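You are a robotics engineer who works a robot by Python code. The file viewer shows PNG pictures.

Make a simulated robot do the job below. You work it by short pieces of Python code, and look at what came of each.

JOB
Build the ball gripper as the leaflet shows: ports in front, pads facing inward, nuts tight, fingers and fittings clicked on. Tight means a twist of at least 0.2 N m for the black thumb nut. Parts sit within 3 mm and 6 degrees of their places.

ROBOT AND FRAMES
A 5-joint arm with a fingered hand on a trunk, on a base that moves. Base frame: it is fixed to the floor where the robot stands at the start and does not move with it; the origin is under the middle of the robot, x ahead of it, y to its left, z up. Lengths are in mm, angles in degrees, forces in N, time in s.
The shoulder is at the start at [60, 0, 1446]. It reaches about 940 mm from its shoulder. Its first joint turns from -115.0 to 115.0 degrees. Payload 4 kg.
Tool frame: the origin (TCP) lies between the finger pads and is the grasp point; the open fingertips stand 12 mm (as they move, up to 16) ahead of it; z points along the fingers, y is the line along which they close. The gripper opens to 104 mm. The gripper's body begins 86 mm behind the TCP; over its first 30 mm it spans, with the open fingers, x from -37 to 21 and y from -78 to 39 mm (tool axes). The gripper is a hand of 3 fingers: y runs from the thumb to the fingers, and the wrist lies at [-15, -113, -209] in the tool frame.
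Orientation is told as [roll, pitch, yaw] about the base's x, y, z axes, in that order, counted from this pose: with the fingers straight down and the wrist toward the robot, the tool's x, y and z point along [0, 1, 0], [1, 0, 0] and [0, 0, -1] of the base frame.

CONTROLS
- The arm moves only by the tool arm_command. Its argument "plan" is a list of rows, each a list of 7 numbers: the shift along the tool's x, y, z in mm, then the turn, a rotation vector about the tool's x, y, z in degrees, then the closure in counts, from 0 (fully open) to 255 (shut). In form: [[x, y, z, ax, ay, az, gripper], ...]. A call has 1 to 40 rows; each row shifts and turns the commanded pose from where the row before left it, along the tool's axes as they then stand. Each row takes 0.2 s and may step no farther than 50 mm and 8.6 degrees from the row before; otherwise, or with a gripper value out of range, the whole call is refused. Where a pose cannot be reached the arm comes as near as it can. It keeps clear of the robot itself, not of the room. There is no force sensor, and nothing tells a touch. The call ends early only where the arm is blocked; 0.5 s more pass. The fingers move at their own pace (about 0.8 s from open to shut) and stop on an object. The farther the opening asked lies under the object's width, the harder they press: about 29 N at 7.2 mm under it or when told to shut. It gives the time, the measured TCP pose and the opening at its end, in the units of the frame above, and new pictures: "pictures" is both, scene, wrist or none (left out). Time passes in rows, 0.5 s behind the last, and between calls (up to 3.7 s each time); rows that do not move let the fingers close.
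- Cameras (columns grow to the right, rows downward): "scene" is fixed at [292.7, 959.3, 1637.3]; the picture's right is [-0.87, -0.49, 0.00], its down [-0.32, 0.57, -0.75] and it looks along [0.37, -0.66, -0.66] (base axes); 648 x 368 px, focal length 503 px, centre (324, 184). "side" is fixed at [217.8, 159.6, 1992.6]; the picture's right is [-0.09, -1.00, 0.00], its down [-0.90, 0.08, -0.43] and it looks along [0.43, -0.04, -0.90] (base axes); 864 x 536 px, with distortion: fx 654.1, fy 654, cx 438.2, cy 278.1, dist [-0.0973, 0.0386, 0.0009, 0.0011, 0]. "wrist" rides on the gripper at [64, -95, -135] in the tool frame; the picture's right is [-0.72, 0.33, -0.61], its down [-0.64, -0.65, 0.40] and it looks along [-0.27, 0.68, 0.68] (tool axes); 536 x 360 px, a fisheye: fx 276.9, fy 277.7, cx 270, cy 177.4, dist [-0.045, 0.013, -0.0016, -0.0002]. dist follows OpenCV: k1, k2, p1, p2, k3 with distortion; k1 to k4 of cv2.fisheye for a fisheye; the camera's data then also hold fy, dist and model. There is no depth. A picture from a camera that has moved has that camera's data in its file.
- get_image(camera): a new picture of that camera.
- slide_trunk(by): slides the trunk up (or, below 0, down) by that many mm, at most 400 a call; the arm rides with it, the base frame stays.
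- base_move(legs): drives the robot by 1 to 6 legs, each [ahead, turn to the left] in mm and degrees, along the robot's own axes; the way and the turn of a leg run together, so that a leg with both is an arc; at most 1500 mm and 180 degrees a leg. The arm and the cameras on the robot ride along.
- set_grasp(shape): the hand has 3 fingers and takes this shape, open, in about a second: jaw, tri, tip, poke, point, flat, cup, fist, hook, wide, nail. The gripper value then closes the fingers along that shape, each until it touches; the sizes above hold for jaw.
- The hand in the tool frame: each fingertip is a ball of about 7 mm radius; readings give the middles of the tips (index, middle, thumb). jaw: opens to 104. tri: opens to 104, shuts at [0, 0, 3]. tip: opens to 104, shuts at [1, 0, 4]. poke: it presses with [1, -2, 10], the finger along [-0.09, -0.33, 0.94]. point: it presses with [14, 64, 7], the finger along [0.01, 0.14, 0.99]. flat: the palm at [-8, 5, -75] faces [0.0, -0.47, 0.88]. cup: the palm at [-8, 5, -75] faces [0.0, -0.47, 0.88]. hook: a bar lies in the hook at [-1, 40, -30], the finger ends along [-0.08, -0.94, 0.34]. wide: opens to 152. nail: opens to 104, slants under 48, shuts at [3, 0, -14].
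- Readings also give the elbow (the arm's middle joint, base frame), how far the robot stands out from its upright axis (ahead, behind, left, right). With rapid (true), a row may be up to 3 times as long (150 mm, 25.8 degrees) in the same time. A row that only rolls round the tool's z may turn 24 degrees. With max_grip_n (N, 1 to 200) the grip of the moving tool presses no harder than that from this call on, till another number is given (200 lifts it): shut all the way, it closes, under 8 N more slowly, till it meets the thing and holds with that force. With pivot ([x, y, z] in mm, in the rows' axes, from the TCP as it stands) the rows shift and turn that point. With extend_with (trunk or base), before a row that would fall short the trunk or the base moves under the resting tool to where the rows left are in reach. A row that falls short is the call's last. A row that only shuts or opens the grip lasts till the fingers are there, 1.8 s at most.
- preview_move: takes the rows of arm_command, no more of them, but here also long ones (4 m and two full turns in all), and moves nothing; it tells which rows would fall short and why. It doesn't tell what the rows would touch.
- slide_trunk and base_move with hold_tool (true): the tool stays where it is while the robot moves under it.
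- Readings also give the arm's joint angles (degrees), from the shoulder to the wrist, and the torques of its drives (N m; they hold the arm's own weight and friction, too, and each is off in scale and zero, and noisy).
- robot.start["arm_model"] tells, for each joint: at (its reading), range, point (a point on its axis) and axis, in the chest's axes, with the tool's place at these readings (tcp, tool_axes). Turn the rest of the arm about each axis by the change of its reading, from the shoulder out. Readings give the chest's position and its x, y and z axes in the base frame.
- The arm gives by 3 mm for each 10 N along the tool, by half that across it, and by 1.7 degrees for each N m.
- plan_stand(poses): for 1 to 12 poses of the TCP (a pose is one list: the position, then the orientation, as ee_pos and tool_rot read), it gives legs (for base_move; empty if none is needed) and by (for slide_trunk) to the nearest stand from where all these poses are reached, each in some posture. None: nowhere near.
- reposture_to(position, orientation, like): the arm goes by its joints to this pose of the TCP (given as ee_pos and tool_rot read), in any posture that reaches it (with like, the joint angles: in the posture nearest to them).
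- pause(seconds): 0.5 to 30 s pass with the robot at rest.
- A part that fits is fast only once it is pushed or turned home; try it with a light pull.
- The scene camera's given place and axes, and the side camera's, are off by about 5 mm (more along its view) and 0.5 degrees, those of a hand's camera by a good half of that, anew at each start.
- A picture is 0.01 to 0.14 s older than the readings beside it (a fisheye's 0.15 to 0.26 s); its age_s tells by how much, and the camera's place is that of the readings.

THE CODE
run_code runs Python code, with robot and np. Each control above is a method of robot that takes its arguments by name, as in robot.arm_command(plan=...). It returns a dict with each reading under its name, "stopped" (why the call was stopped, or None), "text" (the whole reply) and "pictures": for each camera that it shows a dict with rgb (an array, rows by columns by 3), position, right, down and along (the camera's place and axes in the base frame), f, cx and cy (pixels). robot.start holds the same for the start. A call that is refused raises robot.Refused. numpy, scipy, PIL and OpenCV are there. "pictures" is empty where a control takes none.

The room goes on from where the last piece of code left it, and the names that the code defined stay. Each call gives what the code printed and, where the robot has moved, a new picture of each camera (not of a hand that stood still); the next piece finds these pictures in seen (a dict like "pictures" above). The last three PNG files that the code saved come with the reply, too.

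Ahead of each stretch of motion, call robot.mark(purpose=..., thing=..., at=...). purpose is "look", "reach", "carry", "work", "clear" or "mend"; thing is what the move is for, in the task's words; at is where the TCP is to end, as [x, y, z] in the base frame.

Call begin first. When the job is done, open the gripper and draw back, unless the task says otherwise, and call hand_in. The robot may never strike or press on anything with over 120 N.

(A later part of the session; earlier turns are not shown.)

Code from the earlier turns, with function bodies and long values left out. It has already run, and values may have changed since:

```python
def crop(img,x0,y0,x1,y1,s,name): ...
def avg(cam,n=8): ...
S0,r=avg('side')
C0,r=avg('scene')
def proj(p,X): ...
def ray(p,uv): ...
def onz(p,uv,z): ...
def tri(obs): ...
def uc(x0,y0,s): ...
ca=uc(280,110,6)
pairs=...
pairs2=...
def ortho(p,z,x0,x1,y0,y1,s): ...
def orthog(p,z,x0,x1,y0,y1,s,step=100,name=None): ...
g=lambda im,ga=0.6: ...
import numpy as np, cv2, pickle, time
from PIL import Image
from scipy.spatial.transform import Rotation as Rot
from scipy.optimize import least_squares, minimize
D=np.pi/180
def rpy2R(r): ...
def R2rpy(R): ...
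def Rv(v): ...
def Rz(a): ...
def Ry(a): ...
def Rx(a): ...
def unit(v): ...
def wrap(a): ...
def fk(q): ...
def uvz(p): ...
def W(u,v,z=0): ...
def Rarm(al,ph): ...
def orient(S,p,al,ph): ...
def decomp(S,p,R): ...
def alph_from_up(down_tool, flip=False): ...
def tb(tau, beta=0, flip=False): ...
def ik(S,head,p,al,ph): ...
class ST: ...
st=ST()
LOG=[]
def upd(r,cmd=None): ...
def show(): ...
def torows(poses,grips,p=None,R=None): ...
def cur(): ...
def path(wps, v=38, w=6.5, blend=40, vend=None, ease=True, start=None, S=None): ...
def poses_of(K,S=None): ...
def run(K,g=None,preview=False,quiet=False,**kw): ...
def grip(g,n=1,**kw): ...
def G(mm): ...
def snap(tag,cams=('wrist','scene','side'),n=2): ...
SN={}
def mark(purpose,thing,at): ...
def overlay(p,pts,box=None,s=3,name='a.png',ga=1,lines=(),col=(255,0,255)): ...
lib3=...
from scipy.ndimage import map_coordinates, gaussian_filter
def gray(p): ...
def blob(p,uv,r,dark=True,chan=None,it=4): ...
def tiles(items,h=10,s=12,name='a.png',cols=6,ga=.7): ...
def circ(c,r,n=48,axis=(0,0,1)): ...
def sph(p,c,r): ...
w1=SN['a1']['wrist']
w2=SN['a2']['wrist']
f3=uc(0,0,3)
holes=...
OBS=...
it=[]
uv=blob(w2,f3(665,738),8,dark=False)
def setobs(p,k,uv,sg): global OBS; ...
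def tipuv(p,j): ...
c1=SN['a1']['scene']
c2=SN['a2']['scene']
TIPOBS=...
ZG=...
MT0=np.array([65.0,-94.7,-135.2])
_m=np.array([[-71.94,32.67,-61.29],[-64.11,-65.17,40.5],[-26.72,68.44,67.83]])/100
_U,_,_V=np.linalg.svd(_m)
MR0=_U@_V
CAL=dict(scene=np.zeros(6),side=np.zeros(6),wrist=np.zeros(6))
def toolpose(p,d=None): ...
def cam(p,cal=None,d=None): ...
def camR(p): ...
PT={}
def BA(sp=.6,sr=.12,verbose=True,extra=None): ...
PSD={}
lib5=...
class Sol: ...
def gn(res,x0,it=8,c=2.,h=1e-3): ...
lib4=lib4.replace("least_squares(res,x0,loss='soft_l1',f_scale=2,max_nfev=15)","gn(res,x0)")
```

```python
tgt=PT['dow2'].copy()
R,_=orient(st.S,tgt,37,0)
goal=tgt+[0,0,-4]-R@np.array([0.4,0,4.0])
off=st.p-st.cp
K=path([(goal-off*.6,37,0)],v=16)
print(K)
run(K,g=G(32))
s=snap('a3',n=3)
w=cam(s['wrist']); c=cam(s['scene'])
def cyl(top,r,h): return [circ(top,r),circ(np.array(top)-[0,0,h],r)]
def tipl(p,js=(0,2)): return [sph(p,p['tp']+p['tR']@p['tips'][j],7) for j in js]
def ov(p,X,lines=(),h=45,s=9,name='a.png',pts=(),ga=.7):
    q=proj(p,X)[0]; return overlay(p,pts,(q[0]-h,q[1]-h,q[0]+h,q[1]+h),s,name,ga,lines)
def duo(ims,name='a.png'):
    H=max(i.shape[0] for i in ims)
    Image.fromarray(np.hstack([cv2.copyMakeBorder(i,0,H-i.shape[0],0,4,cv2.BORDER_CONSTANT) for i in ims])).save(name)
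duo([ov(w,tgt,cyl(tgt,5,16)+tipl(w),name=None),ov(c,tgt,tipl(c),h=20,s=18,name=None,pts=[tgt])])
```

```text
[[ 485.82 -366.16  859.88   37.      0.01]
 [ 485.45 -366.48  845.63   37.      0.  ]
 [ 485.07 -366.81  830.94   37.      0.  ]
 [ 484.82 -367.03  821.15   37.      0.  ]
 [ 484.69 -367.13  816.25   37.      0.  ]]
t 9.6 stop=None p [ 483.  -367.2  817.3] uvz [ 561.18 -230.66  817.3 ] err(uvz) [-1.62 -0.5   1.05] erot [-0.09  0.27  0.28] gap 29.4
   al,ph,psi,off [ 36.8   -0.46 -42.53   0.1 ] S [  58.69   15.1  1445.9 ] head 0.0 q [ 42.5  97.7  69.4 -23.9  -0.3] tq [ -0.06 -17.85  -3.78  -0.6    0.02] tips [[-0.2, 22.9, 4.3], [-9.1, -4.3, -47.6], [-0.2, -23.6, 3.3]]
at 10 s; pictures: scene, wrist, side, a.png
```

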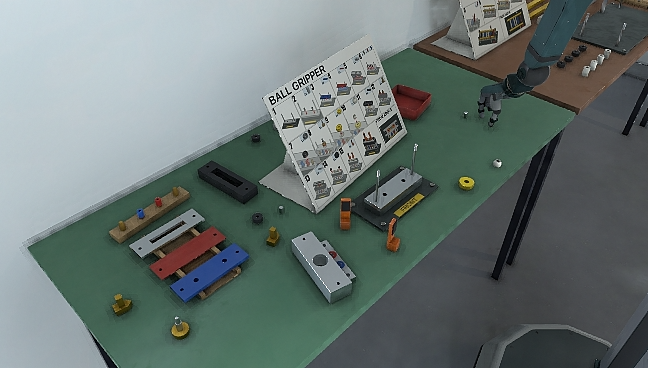

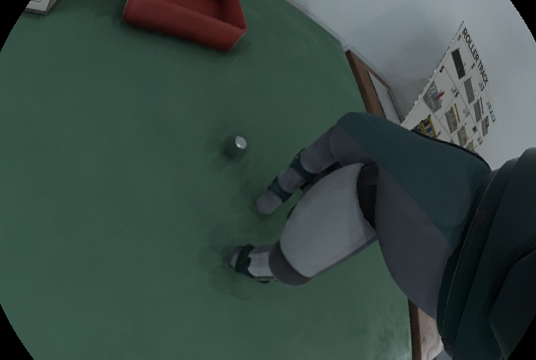

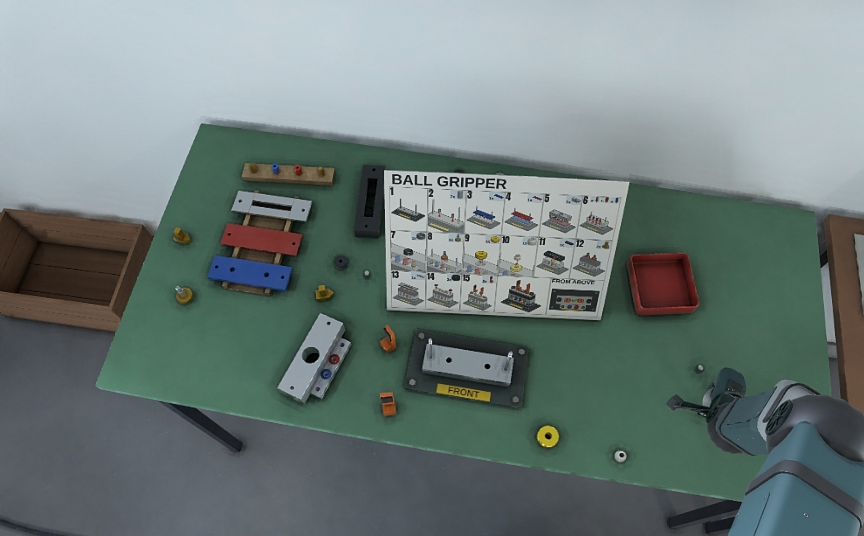

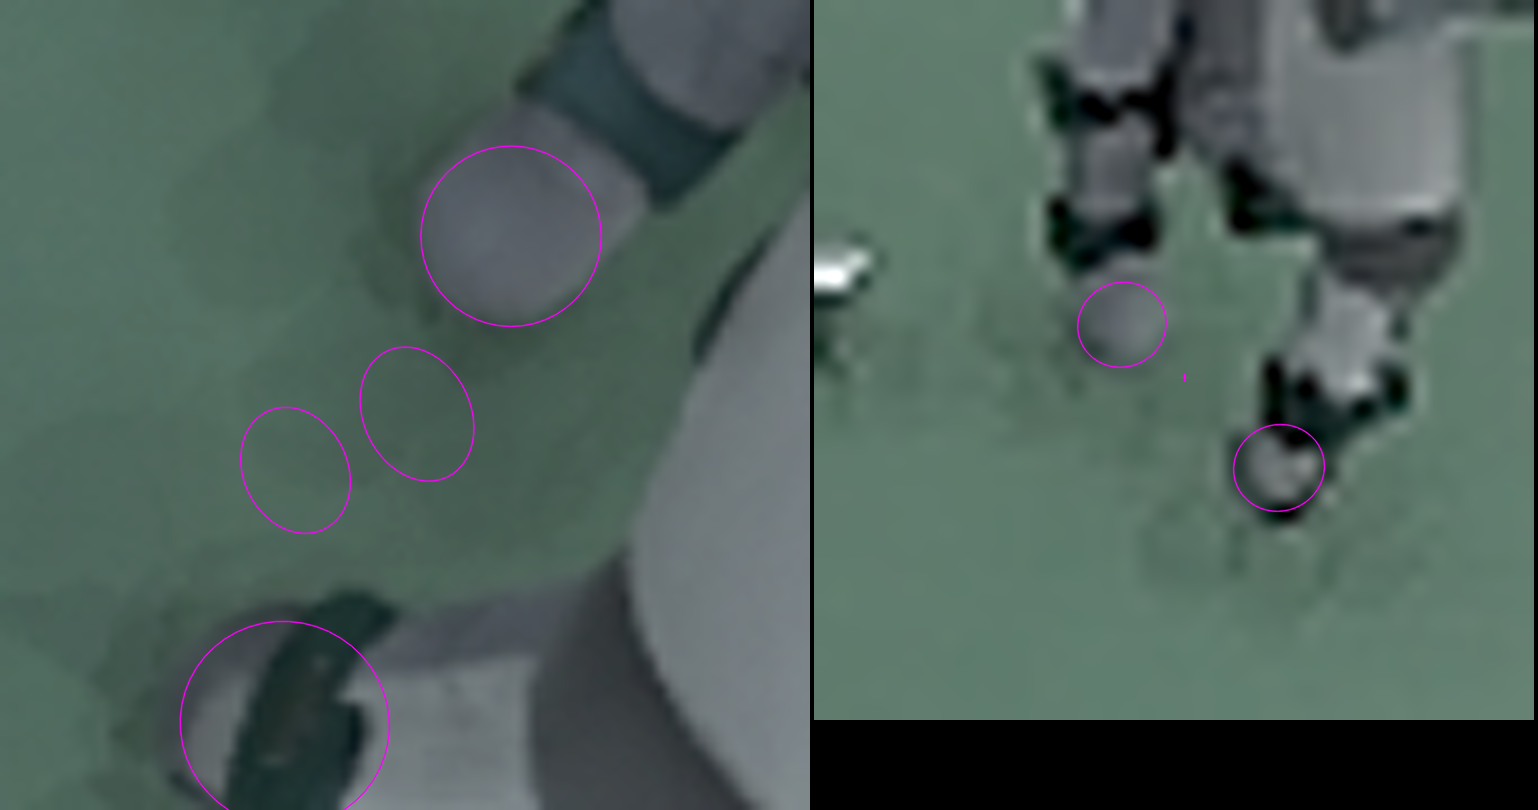

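```python
w3=SN['a3']['wrist']; c3=SN['a3']['scene']; s3=SN['a3']['side']
a=blob(w3,(240.5,142.5),8,dark=False); b=blob(c3,(465.5,113),3,dark=False); c=blob(s3,(700,367.5),4,dark=False)
print(tri([(cam(w3),a),(cam(c3),b),(cam(s3),c)]))
X=onz(cam(w3),a,815.9); print(X)
duo([ov(cam(w3),X,cyl(X,5,16),h=25,s=12,name=None),ov(cam(c3),X,pts=[X],h=12,s=20,name=None),ov(cam(s3),X,pts=[X],h=12,s=20,name=None)])
# did anything else change?
d=np.abs(s3['rgb'].astype(int)-S0['rgb'].astype(int)).max(2)
Image.fromarray(np.clip(d*4,0,255).astype(np.uint8)).save('b.png')
```

```text
(array([ 547.08, -371.8 ,  814.79]), array([ 1.49, -0.17, -0.32,  0.01, -0.3 ,  0.49]))
[ 546.   -369.48  815.9 ]
at 10 s; pictures: a.png, b.png
```

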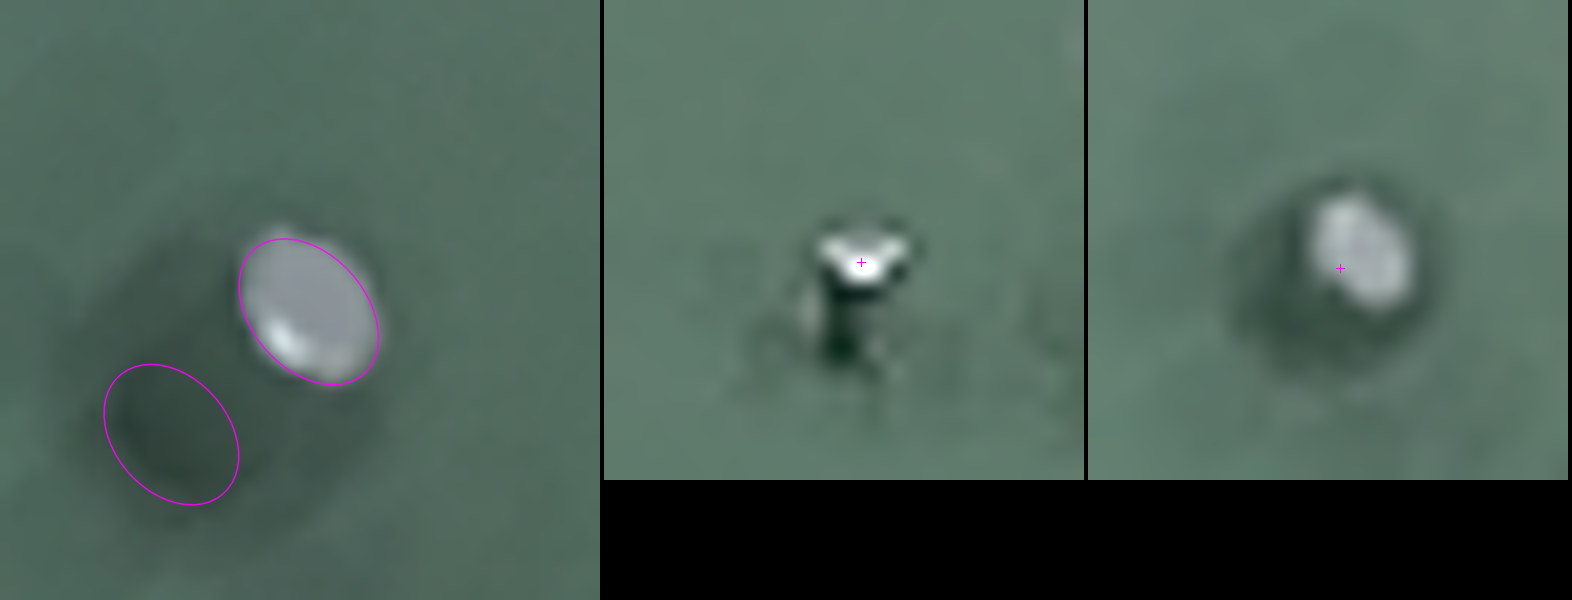

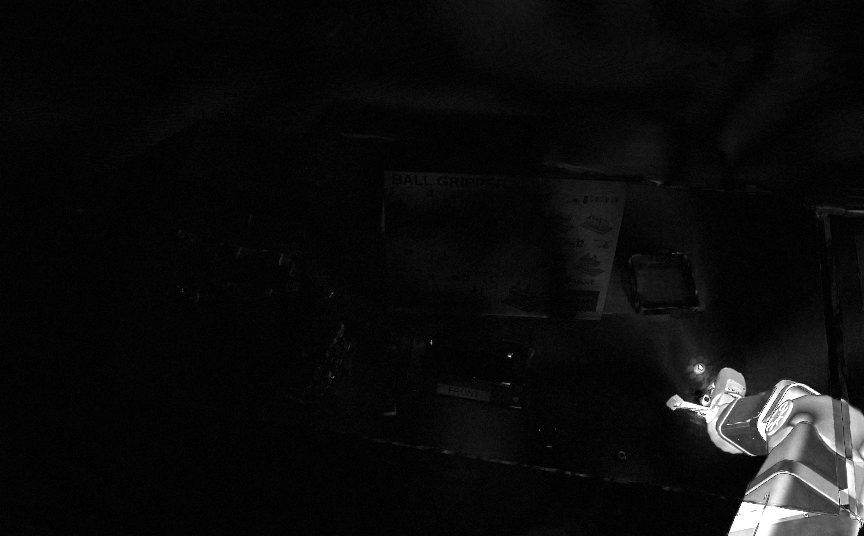

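```python
for t in ('a1','a2','a3'):
    w=SN[t]['wrist']; Rc=np.array([w['right'],w['down'],w['along']]).T@MR0; pc=w['position']-Rc@MT0
    L=[l for l in LOG if np.allclose(l['ee_pos'],w['tp'])][-1]
    pf,Rf,pts=fk(np.array(L['joint angles'])); pf=pf+[0,0.3,1446]
    rv=lambda R:Rot.from_matrix(R@w['cR'].T).as_rotvec()/D
    print(t,'ee',w['tp']-w['cp'],rv(w['tR']),'\n   cam',pc-w['cp'],rv(Rc),'campos',w['position']-(w['cp']+w['cR']@MT0),'\n   fk',pf-w['cp'],rv(Rf), 'chest',L['chest position'],L['robot x, y, heading'],np.array(L['elbow'])-pts[3]-[0,0.3,1446])
    print('   q-ik',np.array(L['joint angles'])[[0,1,3,5,6]]-ik(np.array([60,0,1446.]),0,w['cp'],37,0)['q'])
print(LOG[-1]['text'])
```

```text
a1 ee [-1.5  1.   1.7] [ 0.11  0.09 -0.01] 
   cam [-2.24  1.2   1.21] [ 0.06  0.08 -0.03] campos [-2.03  1.11  1.4 ] 
   fk [-0.77  1.24  1.1 ] [ 0.14  0.08 -0.06] chest [0.6, -0.3, 1445.8] [-1.5, 5.1, -0.1] [-0.59  1.55 -2.03]
   q-ik [-0.11 -0.19  0.26  0.04  0.2 ]
a2 ee [ 1.2 -0.8 -0.6] [0.21 0.08 0.01] 
   cam [-1.21  1.   -1.83] [ 0.07  0.2  -0.  ] campos [-0.73  0.83 -1.6 ] 
   fk [-0.4   0.6  -1.32] [0.1  0.19 0.1 ] chest [0.6, -0.4, 1445.8] [-1.5, 5.1, -0.1] [3.52 0.19 1.61]
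   q-ik [-0.01  0.18 -0.21  0.23 -0.1 ]
a3 ee [-1.69 -0.07  1.05] [-0.01  0.28  0.28] 
   cam [-3.47  0.86  0.04] [-0.03  0.37  0.07] campos [-2.75  0.89  0.15] 
   fk [-1.89  0.16  0.27] [0.01 0.27 0.13] chest [0.6, -0.2, 1445.8] [-1.5, 5.1, -0.1] [-1.75  0.7  -0.93]
   q-ik [ 0.11 -0.16  0.32  0.04 -0.3 ]
clock: 9.6
ee_pos: [483.0, -367.2, 817.3]
tool_rot: [-0.2, 0.2, -42.1]
finger_gap: 29.4
shape: tip
fingertips: [[-0.2, 22.9, 4.3], [-9.1, -4.3, -47.6], [-0.2, -23.6, 3.3]]
joint angles: [42.5, 97.7, 0.0, 69.4, 0.0, -23.9, -0.3]
joint torques: [-0.06, -17.85, 0.62, -3.78, 0.16, -0.6, 0.02]
elbow: [302.6, -223.1, 1362.6]
joints allow a turn about the tool's z of: [0.0, 0.0]
trunk travel left (down, up): [-959.0, 31.0]
robot x, y, heading: [-1.5, 5.1, -0.1]
stands out: [526.0, 286.0, 326.0, 411.0]
chest position: [0.6, -0.2, 1445.8]
chest axes: [[1.0, 0.0, 0.0], [0.0, 1.0, 0.0], [0.0, 0.0, 1.0]]
at 10 s; pictures: none, as the robot has not moved
```

```python
tgt=np.array([546.8,-370.6,815.6])
R,_=orient(st.S,tgt,37,0)
goal=tgt+[0,0,-4]-R@np.array([0.2,-0.3,3.9])
mark('mend','dowel pin',goal)
K=path([(st.cp+[8,0,28],37,0),(goal+[0,0,28],37,0),(goal,37,0)],v=16,blend=14)
run(K)
s=snap('a4',n=3)
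w=cam(s['wrist']); c=cam(s['scene'])
duo([ov(w,tgt,cyl(tgt,5,16)+tipl(w),name=None),ov(c,tgt,tipl(c),h=20,s=18,name=None,pts=[tgt])])
```

```text
t 11.7 stop=None p [ 546.5 -371.3  815.9] uvz [ 623.6  -218.29  815.9 ] err(uvz) [-0.3  -0.45  0.4 ] erot [ 0.17  0.14 -0.08] gap 29.4
   al,ph,psi,off [ 36.8    0.06 -38.8    0.08] S [  58.72   15.   1445.89] head 0.0 q [ 38.8 102.6  53.9 -13.3   0.1] tq [ -0.78 -19.2   -4.39  -0.65   0.07] tips [[-0.2, 22.9, 4.3], [-9.1, -4.3, -47.6], [-0.2, -23.6, 3.3]]
at 12 s; pictures: scene, wrist, side, a.png
```

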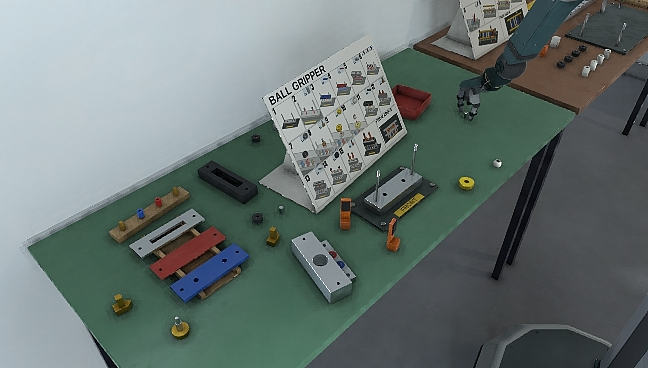

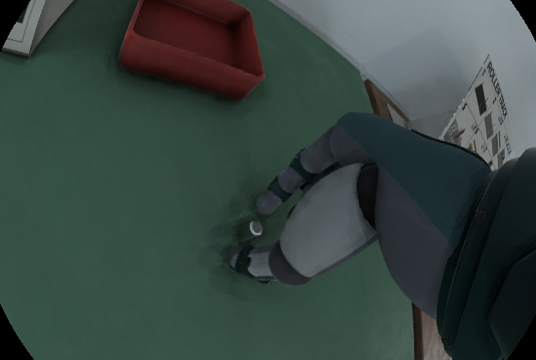

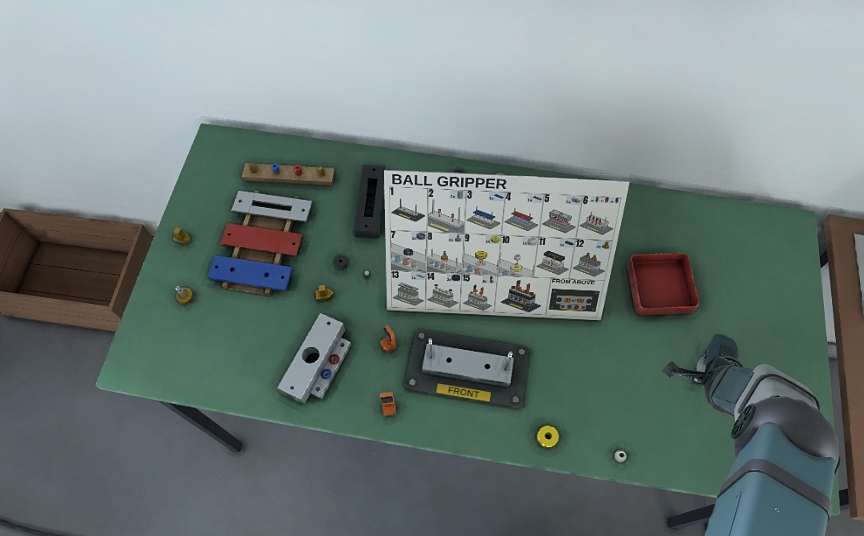

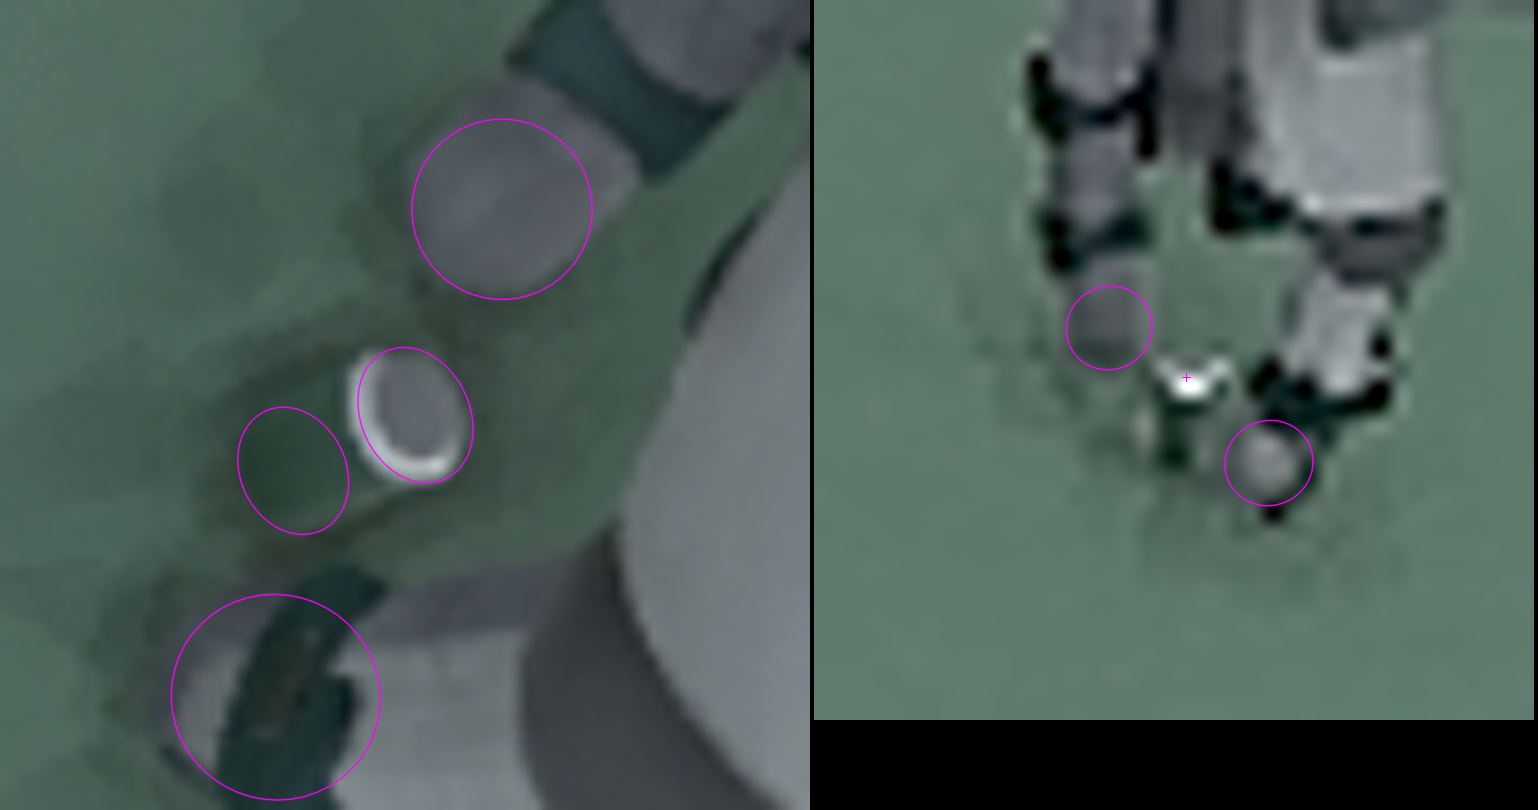

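```python
grip(255,n=1,max_grip_n=18)
s=snap('a5',('wrist',),n=3); w5=cam(s['wrist'])
im1=ov(w5,tgt,cyl(tgt,5,16)+tipl(w5),name=None)
print(st.gap)
if 5<st.gap<13:
    H=PT['fxDL'].copy()
    mark('carry','dowel pin',H+[0,0,10])
    K=path([(st.cp+[0,0,60],37,0),(W(545,100,960),37,0),(H+[-4,-6,125],37,0),(H+[0,0,45],37,0)],blend=[45,70,40])
    run(K)
    s=snap('a6',n=3); w=cam(s['wrist'])
    duo([im1,ov(w,st.p,[circ(H,5.3)]+tipl(w),name=None)])
    overlay(w,list(PT.values()),name='b.png')
else: duo([im1])
```

```text
t 13.4 stop=None p [ 546.4 -371.2  815.7] uvz [ 623.48 -218.22  815.7 ] err(uvz) [-0.43 -0.38  0.2 ] erot [ 0.17  0.14 -0.08] gap 2.9
   al,ph,psi,off [ 36.8    0.07 -38.79   0.08] S [  58.72   15.   1445.89] head 0.0 q [ 38.8 102.6  53.9 -13.4   0.1] tq [ -0.45 -19.28  -4.54  -0.63   0.04] tips [[2.2, 7.3, 3.9], [-8.7, -3.9, -52.9], [-1.2, -9.7, 1.2]]
2.9
at 13 s; pictures: scene, wrist, side, a.png
```

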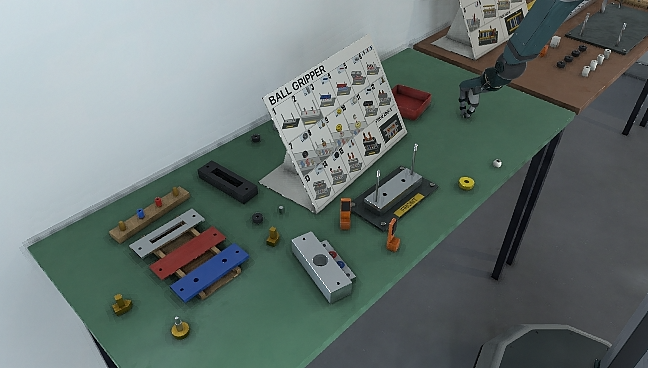

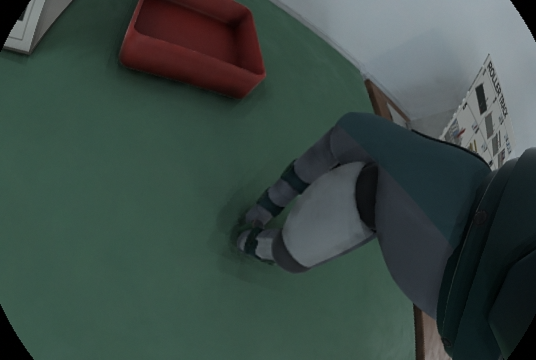

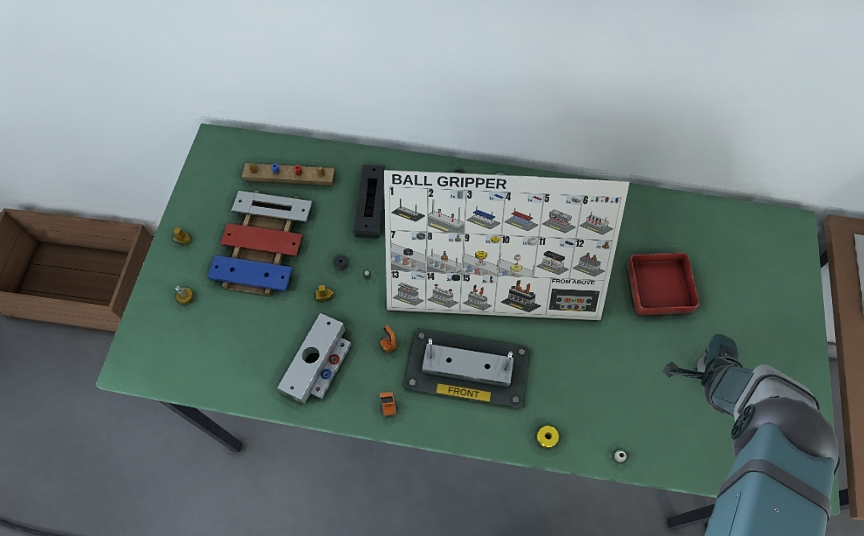

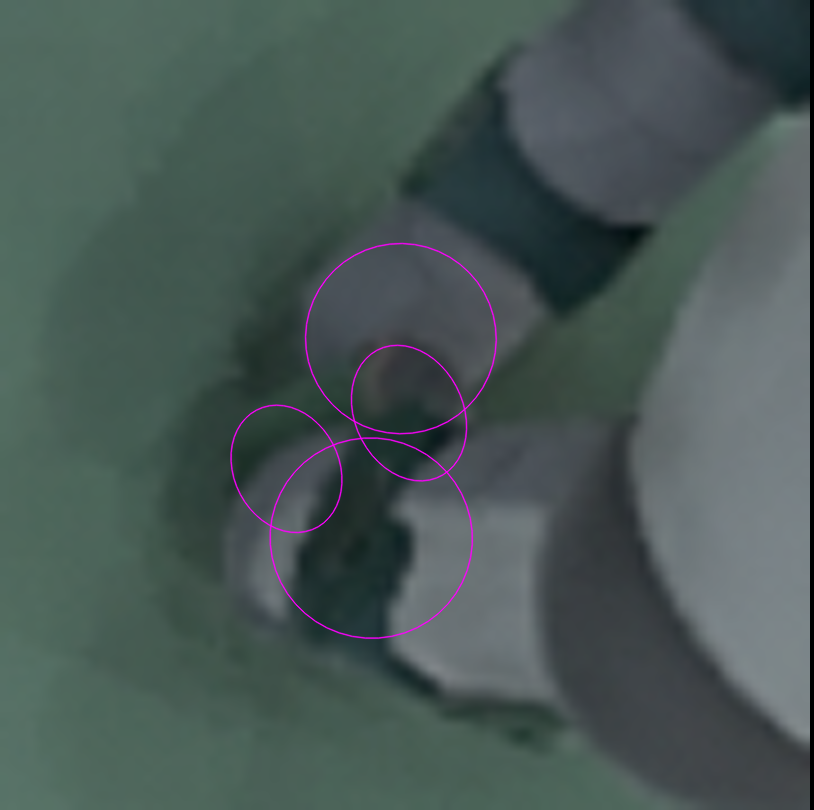

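```python
s=snap('a5',n=6); w=cam(s['wrist']); c=cam(s['scene']); sd=cam(s['side'])
duo([ov(w,tgt,h=40,s=10,name=None,ga=.5),ov(c,tgt,tipl(c),h=18,s=22,name=None,pts=[tgt],ga=.6)])
duo([ov(cam(SN['a4']['scene']),tgt,h=18,s=22,name=None,ga=.6),ov(c,tgt,h=18,s=22,name=None,ga=.6)],'b.png')
```

```text
at 13 s; pictures: a.png, b.png
```

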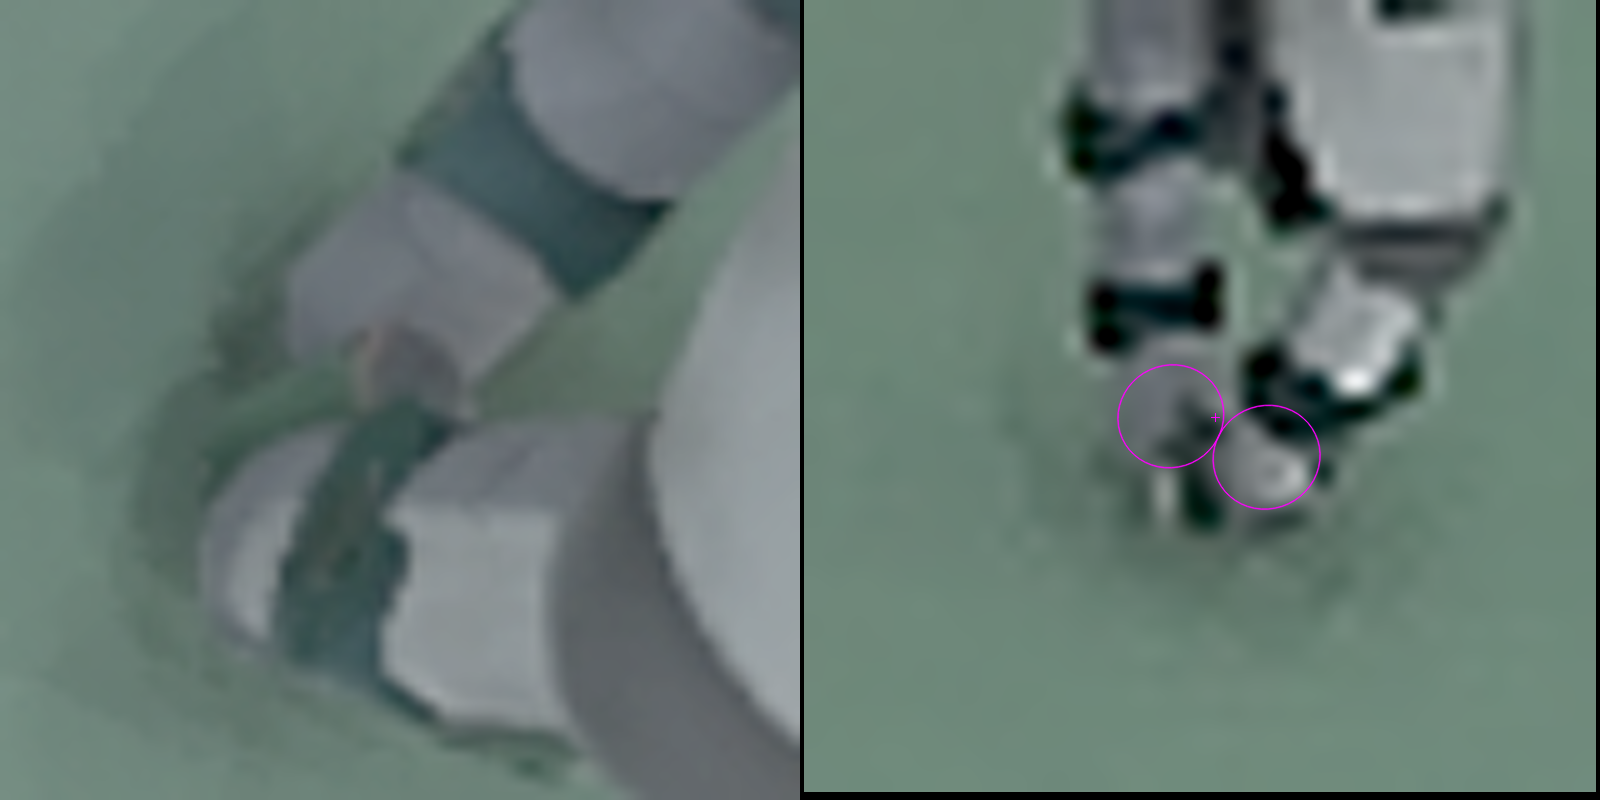

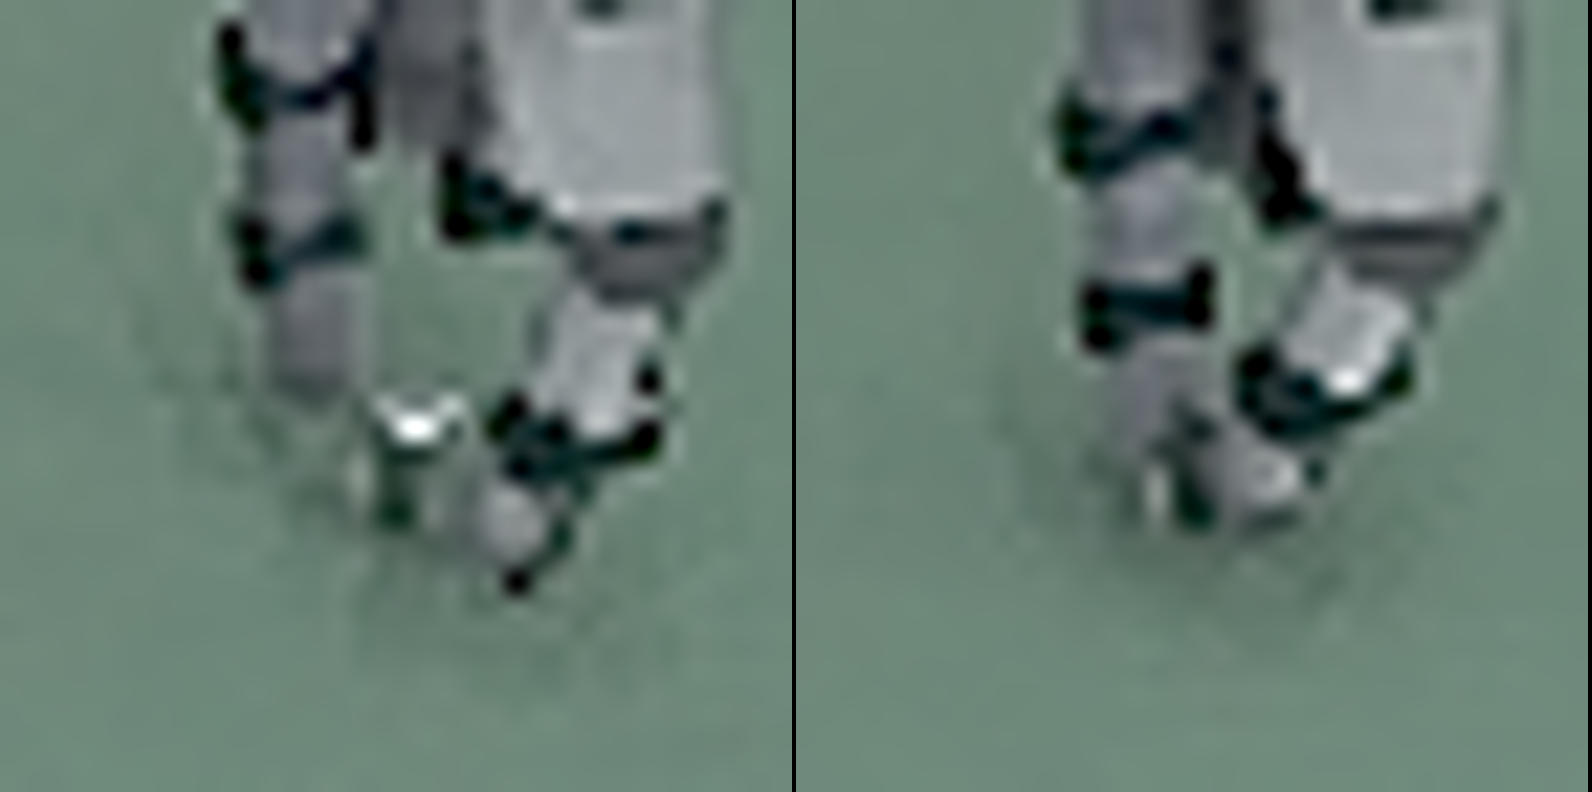

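```python
H=PT['fxDL'].copy()
mark('carry','dowel pin',H+[0,0,10])
K=path([(st.cp+[0,0,70],37,0),(W(545,100,962),37,0),(H+[-3,-5,128],37,0),(H+[0,0,45],37,0)],blend=[50,70,40])
run(K)
s=snap('a6',n=4); w=cam(s['wrist']); c=cam(s['scene'])
duo([ov(w,st.p,[circ(H,5.3)]+tipl(w),name=None),ov(c,st.p,[],h=25,s=16,name=None)])
overlay(w,list(PT.values()),name='b.png');
```

```text
t 17.4 stop=None p [598.5 104.2 879.7] uvz [551.58 254.59 879.7 ] err(uvz) [-2.26 -0.4   1.79] erot [-0.08  0.18 -0.08] gap 2.5
   al,ph,psi,off [36.8   0.12  9.45 -0.09] S [  58.76   15.22 1445.89] head 0.0 q [ -9.3  86.   84.6 -27.4   0. ] tq [ -0.74 -19.04  -2.85  -0.65   0.03] tips [[0.7, 7.2, 4.1], [-9.2, -2.5, -58.6], [1.5, -11.1, 2.7]]
at 17 s; pictures: scene, wrist, side, a.png, b.png
```

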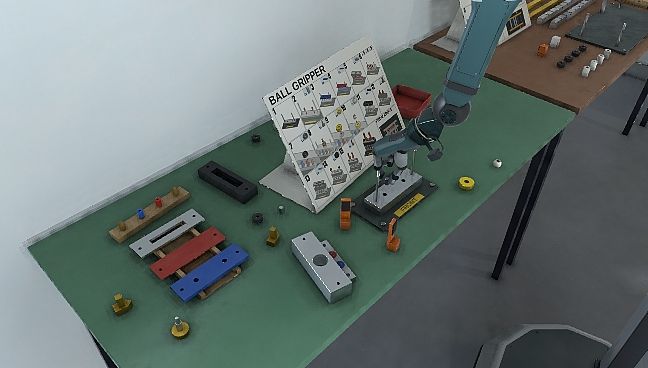

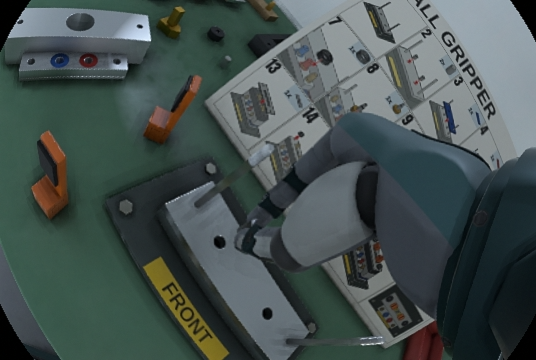

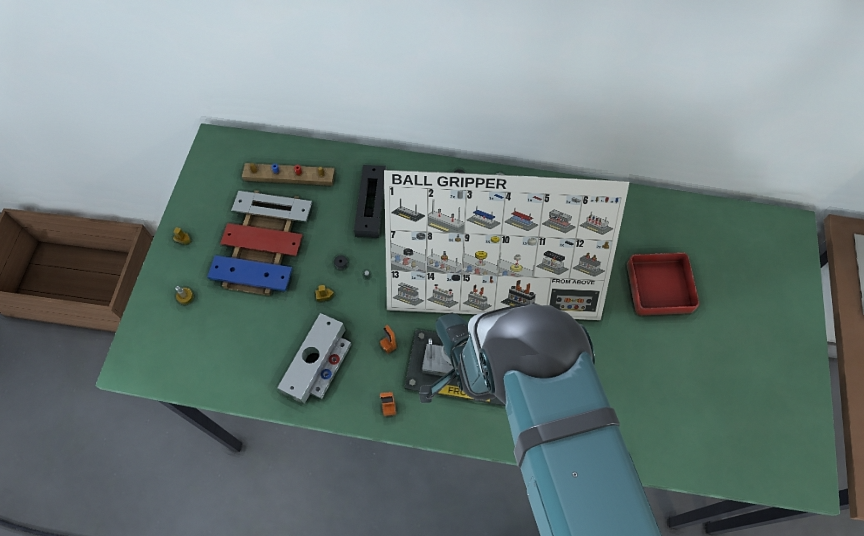

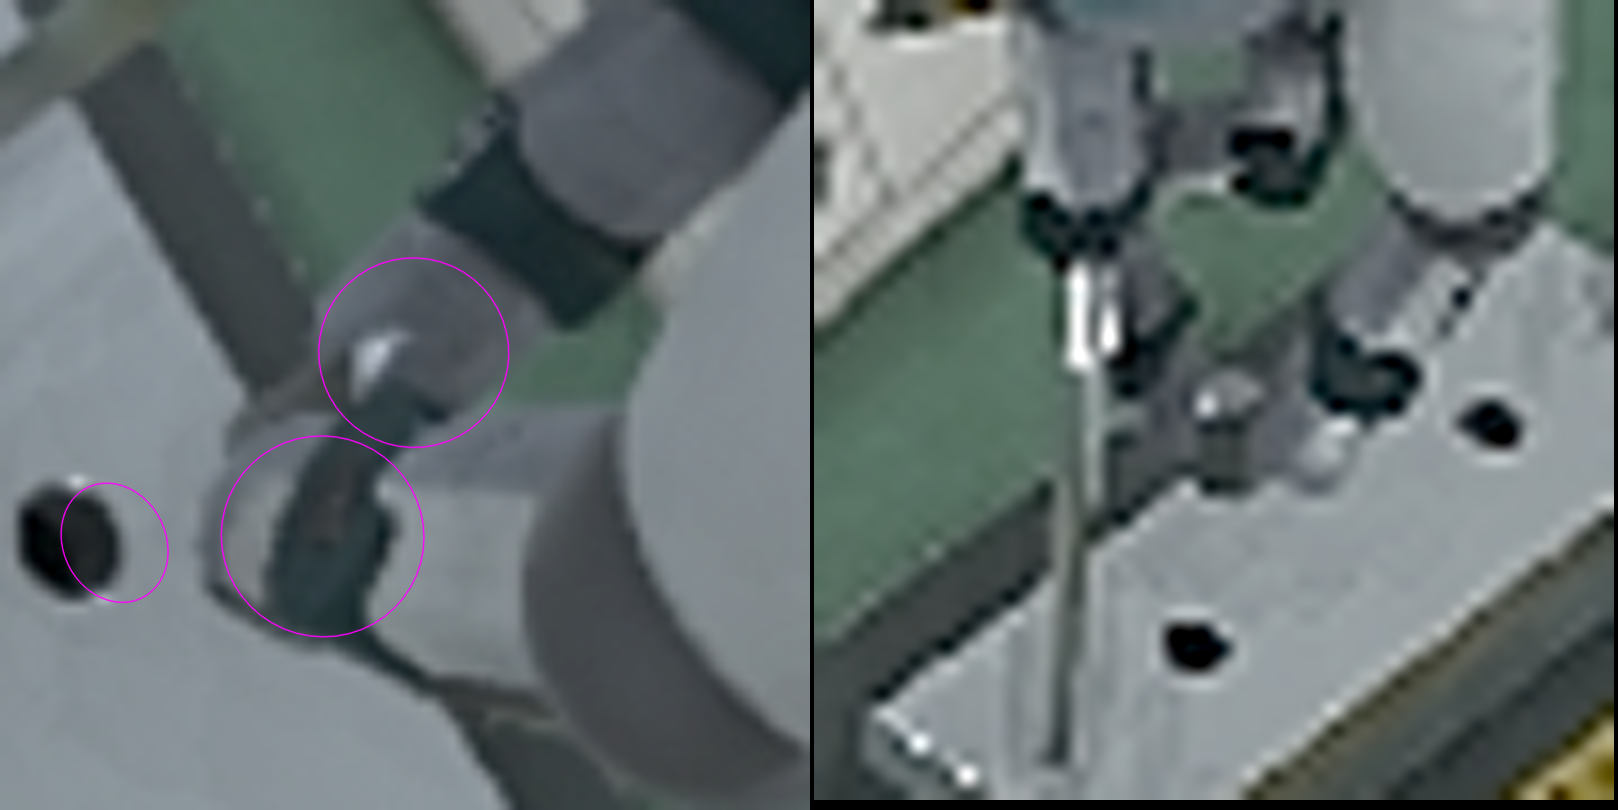

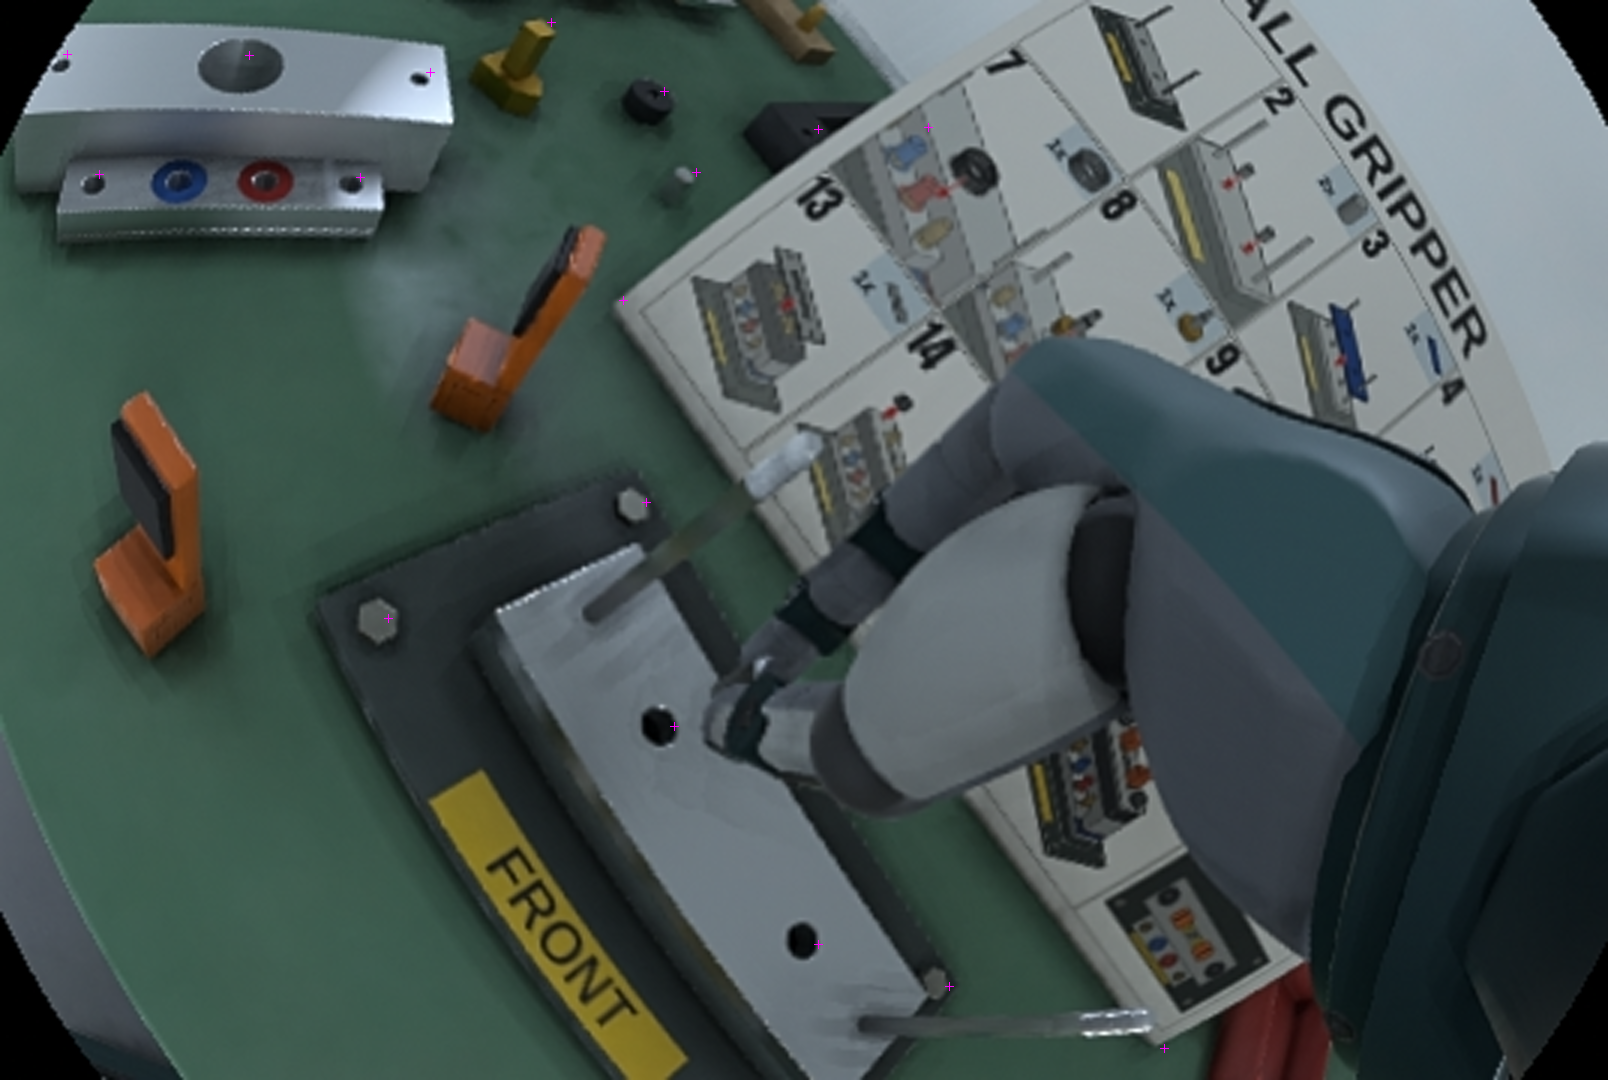

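```python
w6=SN['a6']['wrist']
def poses_cmp(w):
    Rc=np.array([w['right'],w['down'],w['along']]).T@MR0
    L=[l for l in LOG if np.allclose(l['ee_pos'],w['tp'])][-1]
    pf,Rf,pts=fk(np.array(L['joint angles']))
    rv=lambda R:Rot.from_matrix(R@w['cR'].T).as_rotvec()/D
    print(w['tag'],'ee',w['tp']-w['cp'],rv(w['tR']),' cam',w['position']-(w['cp']+w['cR']@MT0),rv(Rc))
for t in ('a4','a5','a6'): poses_cmp(SN[t]['wrist'])
it=[]
for k,uv,rr in [('fxDL',(659,725),9.5),('fxDR',(802,940),8.5),('p1',(351,184),5),('p4',(92,184),5),('bodyF',(419,78),4.5),('bodyN',(60,65),4.5),('boltFL',(377,621),0),('boltBL',(632,505),0),('boltBR',(935,982),0),('dow1',(684,173),0),('bore',(240,65),0),('sl2',(539,27),0),('nut1',(652,94),0),('leafBR',(1156,1043),-1),('leafBL',(614,305),-1)]:
    uv=f3(*uv)
    if rr>0: uv=blob(w6,uv,rr)
    elif k in('boltFL','boltBL'): uv=blob(w6,uv,9,dark=False)
    setobs(w6,k,uv,.25 if rr>0 else (.6 if rr==0 else 1.5)); it.append((w6,uv,k))
tiles(it,h=14,s=8,cols=5,name='b.png')
BA(sp=1,sr=.2,verbose=2)
for k in ('fxDL','fxDR','dow1','dow2','boltFL'): print(k,PT[k],PSD[k])
```

```text
a4 ee [-0.41 -0.36  0.4 ] [ 0.2   0.09 -0.08]  cam [-1.18  0.59 -0.3 ] [ 0.15  0.18 -0.2 ]
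a5 ee [-0.51 -0.26  0.2 ] [ 0.2   0.09 -0.08]  cam [-1.38  0.69 -0.6 ] [ 0.12  0.15 -0.2 ]
a6 ee [-2.29  0.19  1.79] [-0.03  0.2  -0.08]  cam [-2.16  1.1   0.79] [-0.04  0.26 -0.21]
side None rms 0.12 [] 
scene None rms 0.18 [] 
wrist a1 rms 0.52 [] [ 0.12  0.37 -0.77 -0.03  0.01  0.18]
wrist a2 rms 0.98 [] [ 0.11  0.18 -0.35 -0.02  0.02 -0.01]
wrist a6 rms 0.48 [('bodyN', [1.9, 0.5])] [ 0.55 -1.1   2.9  -0.05 -0.05 -0.13]
scene a1 rms 0.61 [] 
scene a2 rms 0.44 [] 
cost 36.65341243215619 245
{'scene': array([-8.28,  2.9 ,  0.46, -0.41, -0.1 ,  0.31]), 'side': array([-4.08, -0.46,  1.43, -0.08, -0.04,  0.14]), 'wrist': array([-2.  , -1.83, -1.12, -0.01, -0.55, -0.12])}
sd wrist [0.98 1.13 1.33 0.19 0.17 0.18]
fxDL [600.3  104.85 831.91] [1.29 1.15 1.68]
fxDR [581.92  34.95 831.91] [1.15 1.18 1.68]
dow1 [802.77 251.72 814.86] [2.2  1.57 1.94]
dow2 [ 485.79 -367.97  814.86] [0.95 1.98 1.94]
boltFL [570.35 175.75 810.43] [1.39 1.2  1.79]
at 17 s; pictures: b.png
```

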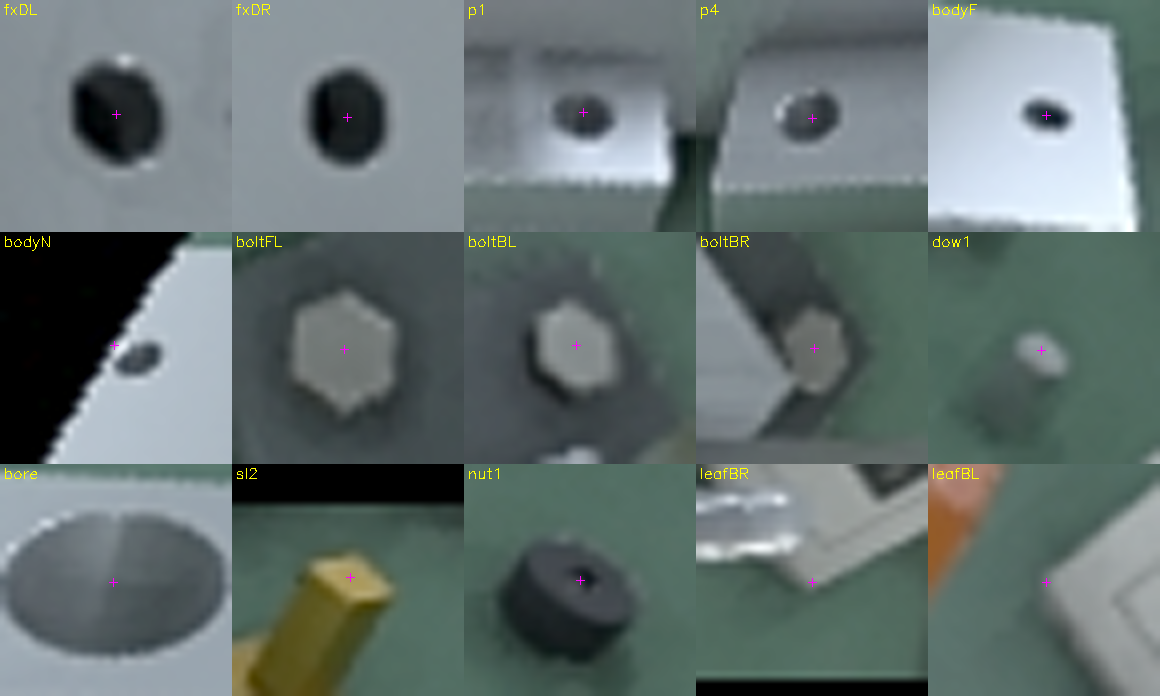

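```python
setobs(w6,'bodyN',blob(w6,f3(60,65)+[.4,0],3.2),.5)
print(len(K),[l['clock'] for l in LOG])
p,_=avg('wrist',2); print(blob(p,f3(659,725),9.5),blob(w6,f3(659,725),9.5),p['age_s'],p['position'],w6['position'])
r=robot.pause(seconds=0.5); upd(r); show()
p,_=avg('wrist',2); print(blob(p,f3(659,725),9.5),p['age_s'],p['position'])
```

```text
18 [0.0, 0.9, 5.4, 8.1, 9.6, 11.7, 13.4, 17.4]
[219.1  241.82] [219.1  241.82] 0.209 [ 494.6  153.8 1013.9] [ 494.6  153.8 1013.9]
t 17.9 stop=None p [598.6 104.2 880.1] uvz [551.68 254.62 880.1 ] err(uvz) [-2.16 -0.38  2.19] erot [-0.04  0.09 -0.08] gap 2.5
   al,ph,psi,off [36.9   0.12  9.45 -0.09] S [  58.67   15.2  1445.89] head 0.0 q [ -9.3  85.9  84.7 -27.5   0. ] tq [ -0.59 -17.72  -3.25  -0.52   0.06] tips [[0.7, 7.2, 4.1], [-9.2, -2.5, -58.6], [1.5, -11.1, 2.7]]
[221.57 240.67] 0.217 [ 494.5  153.8 1014.2]
at 18 s; pictures: scene, wrist, side
```

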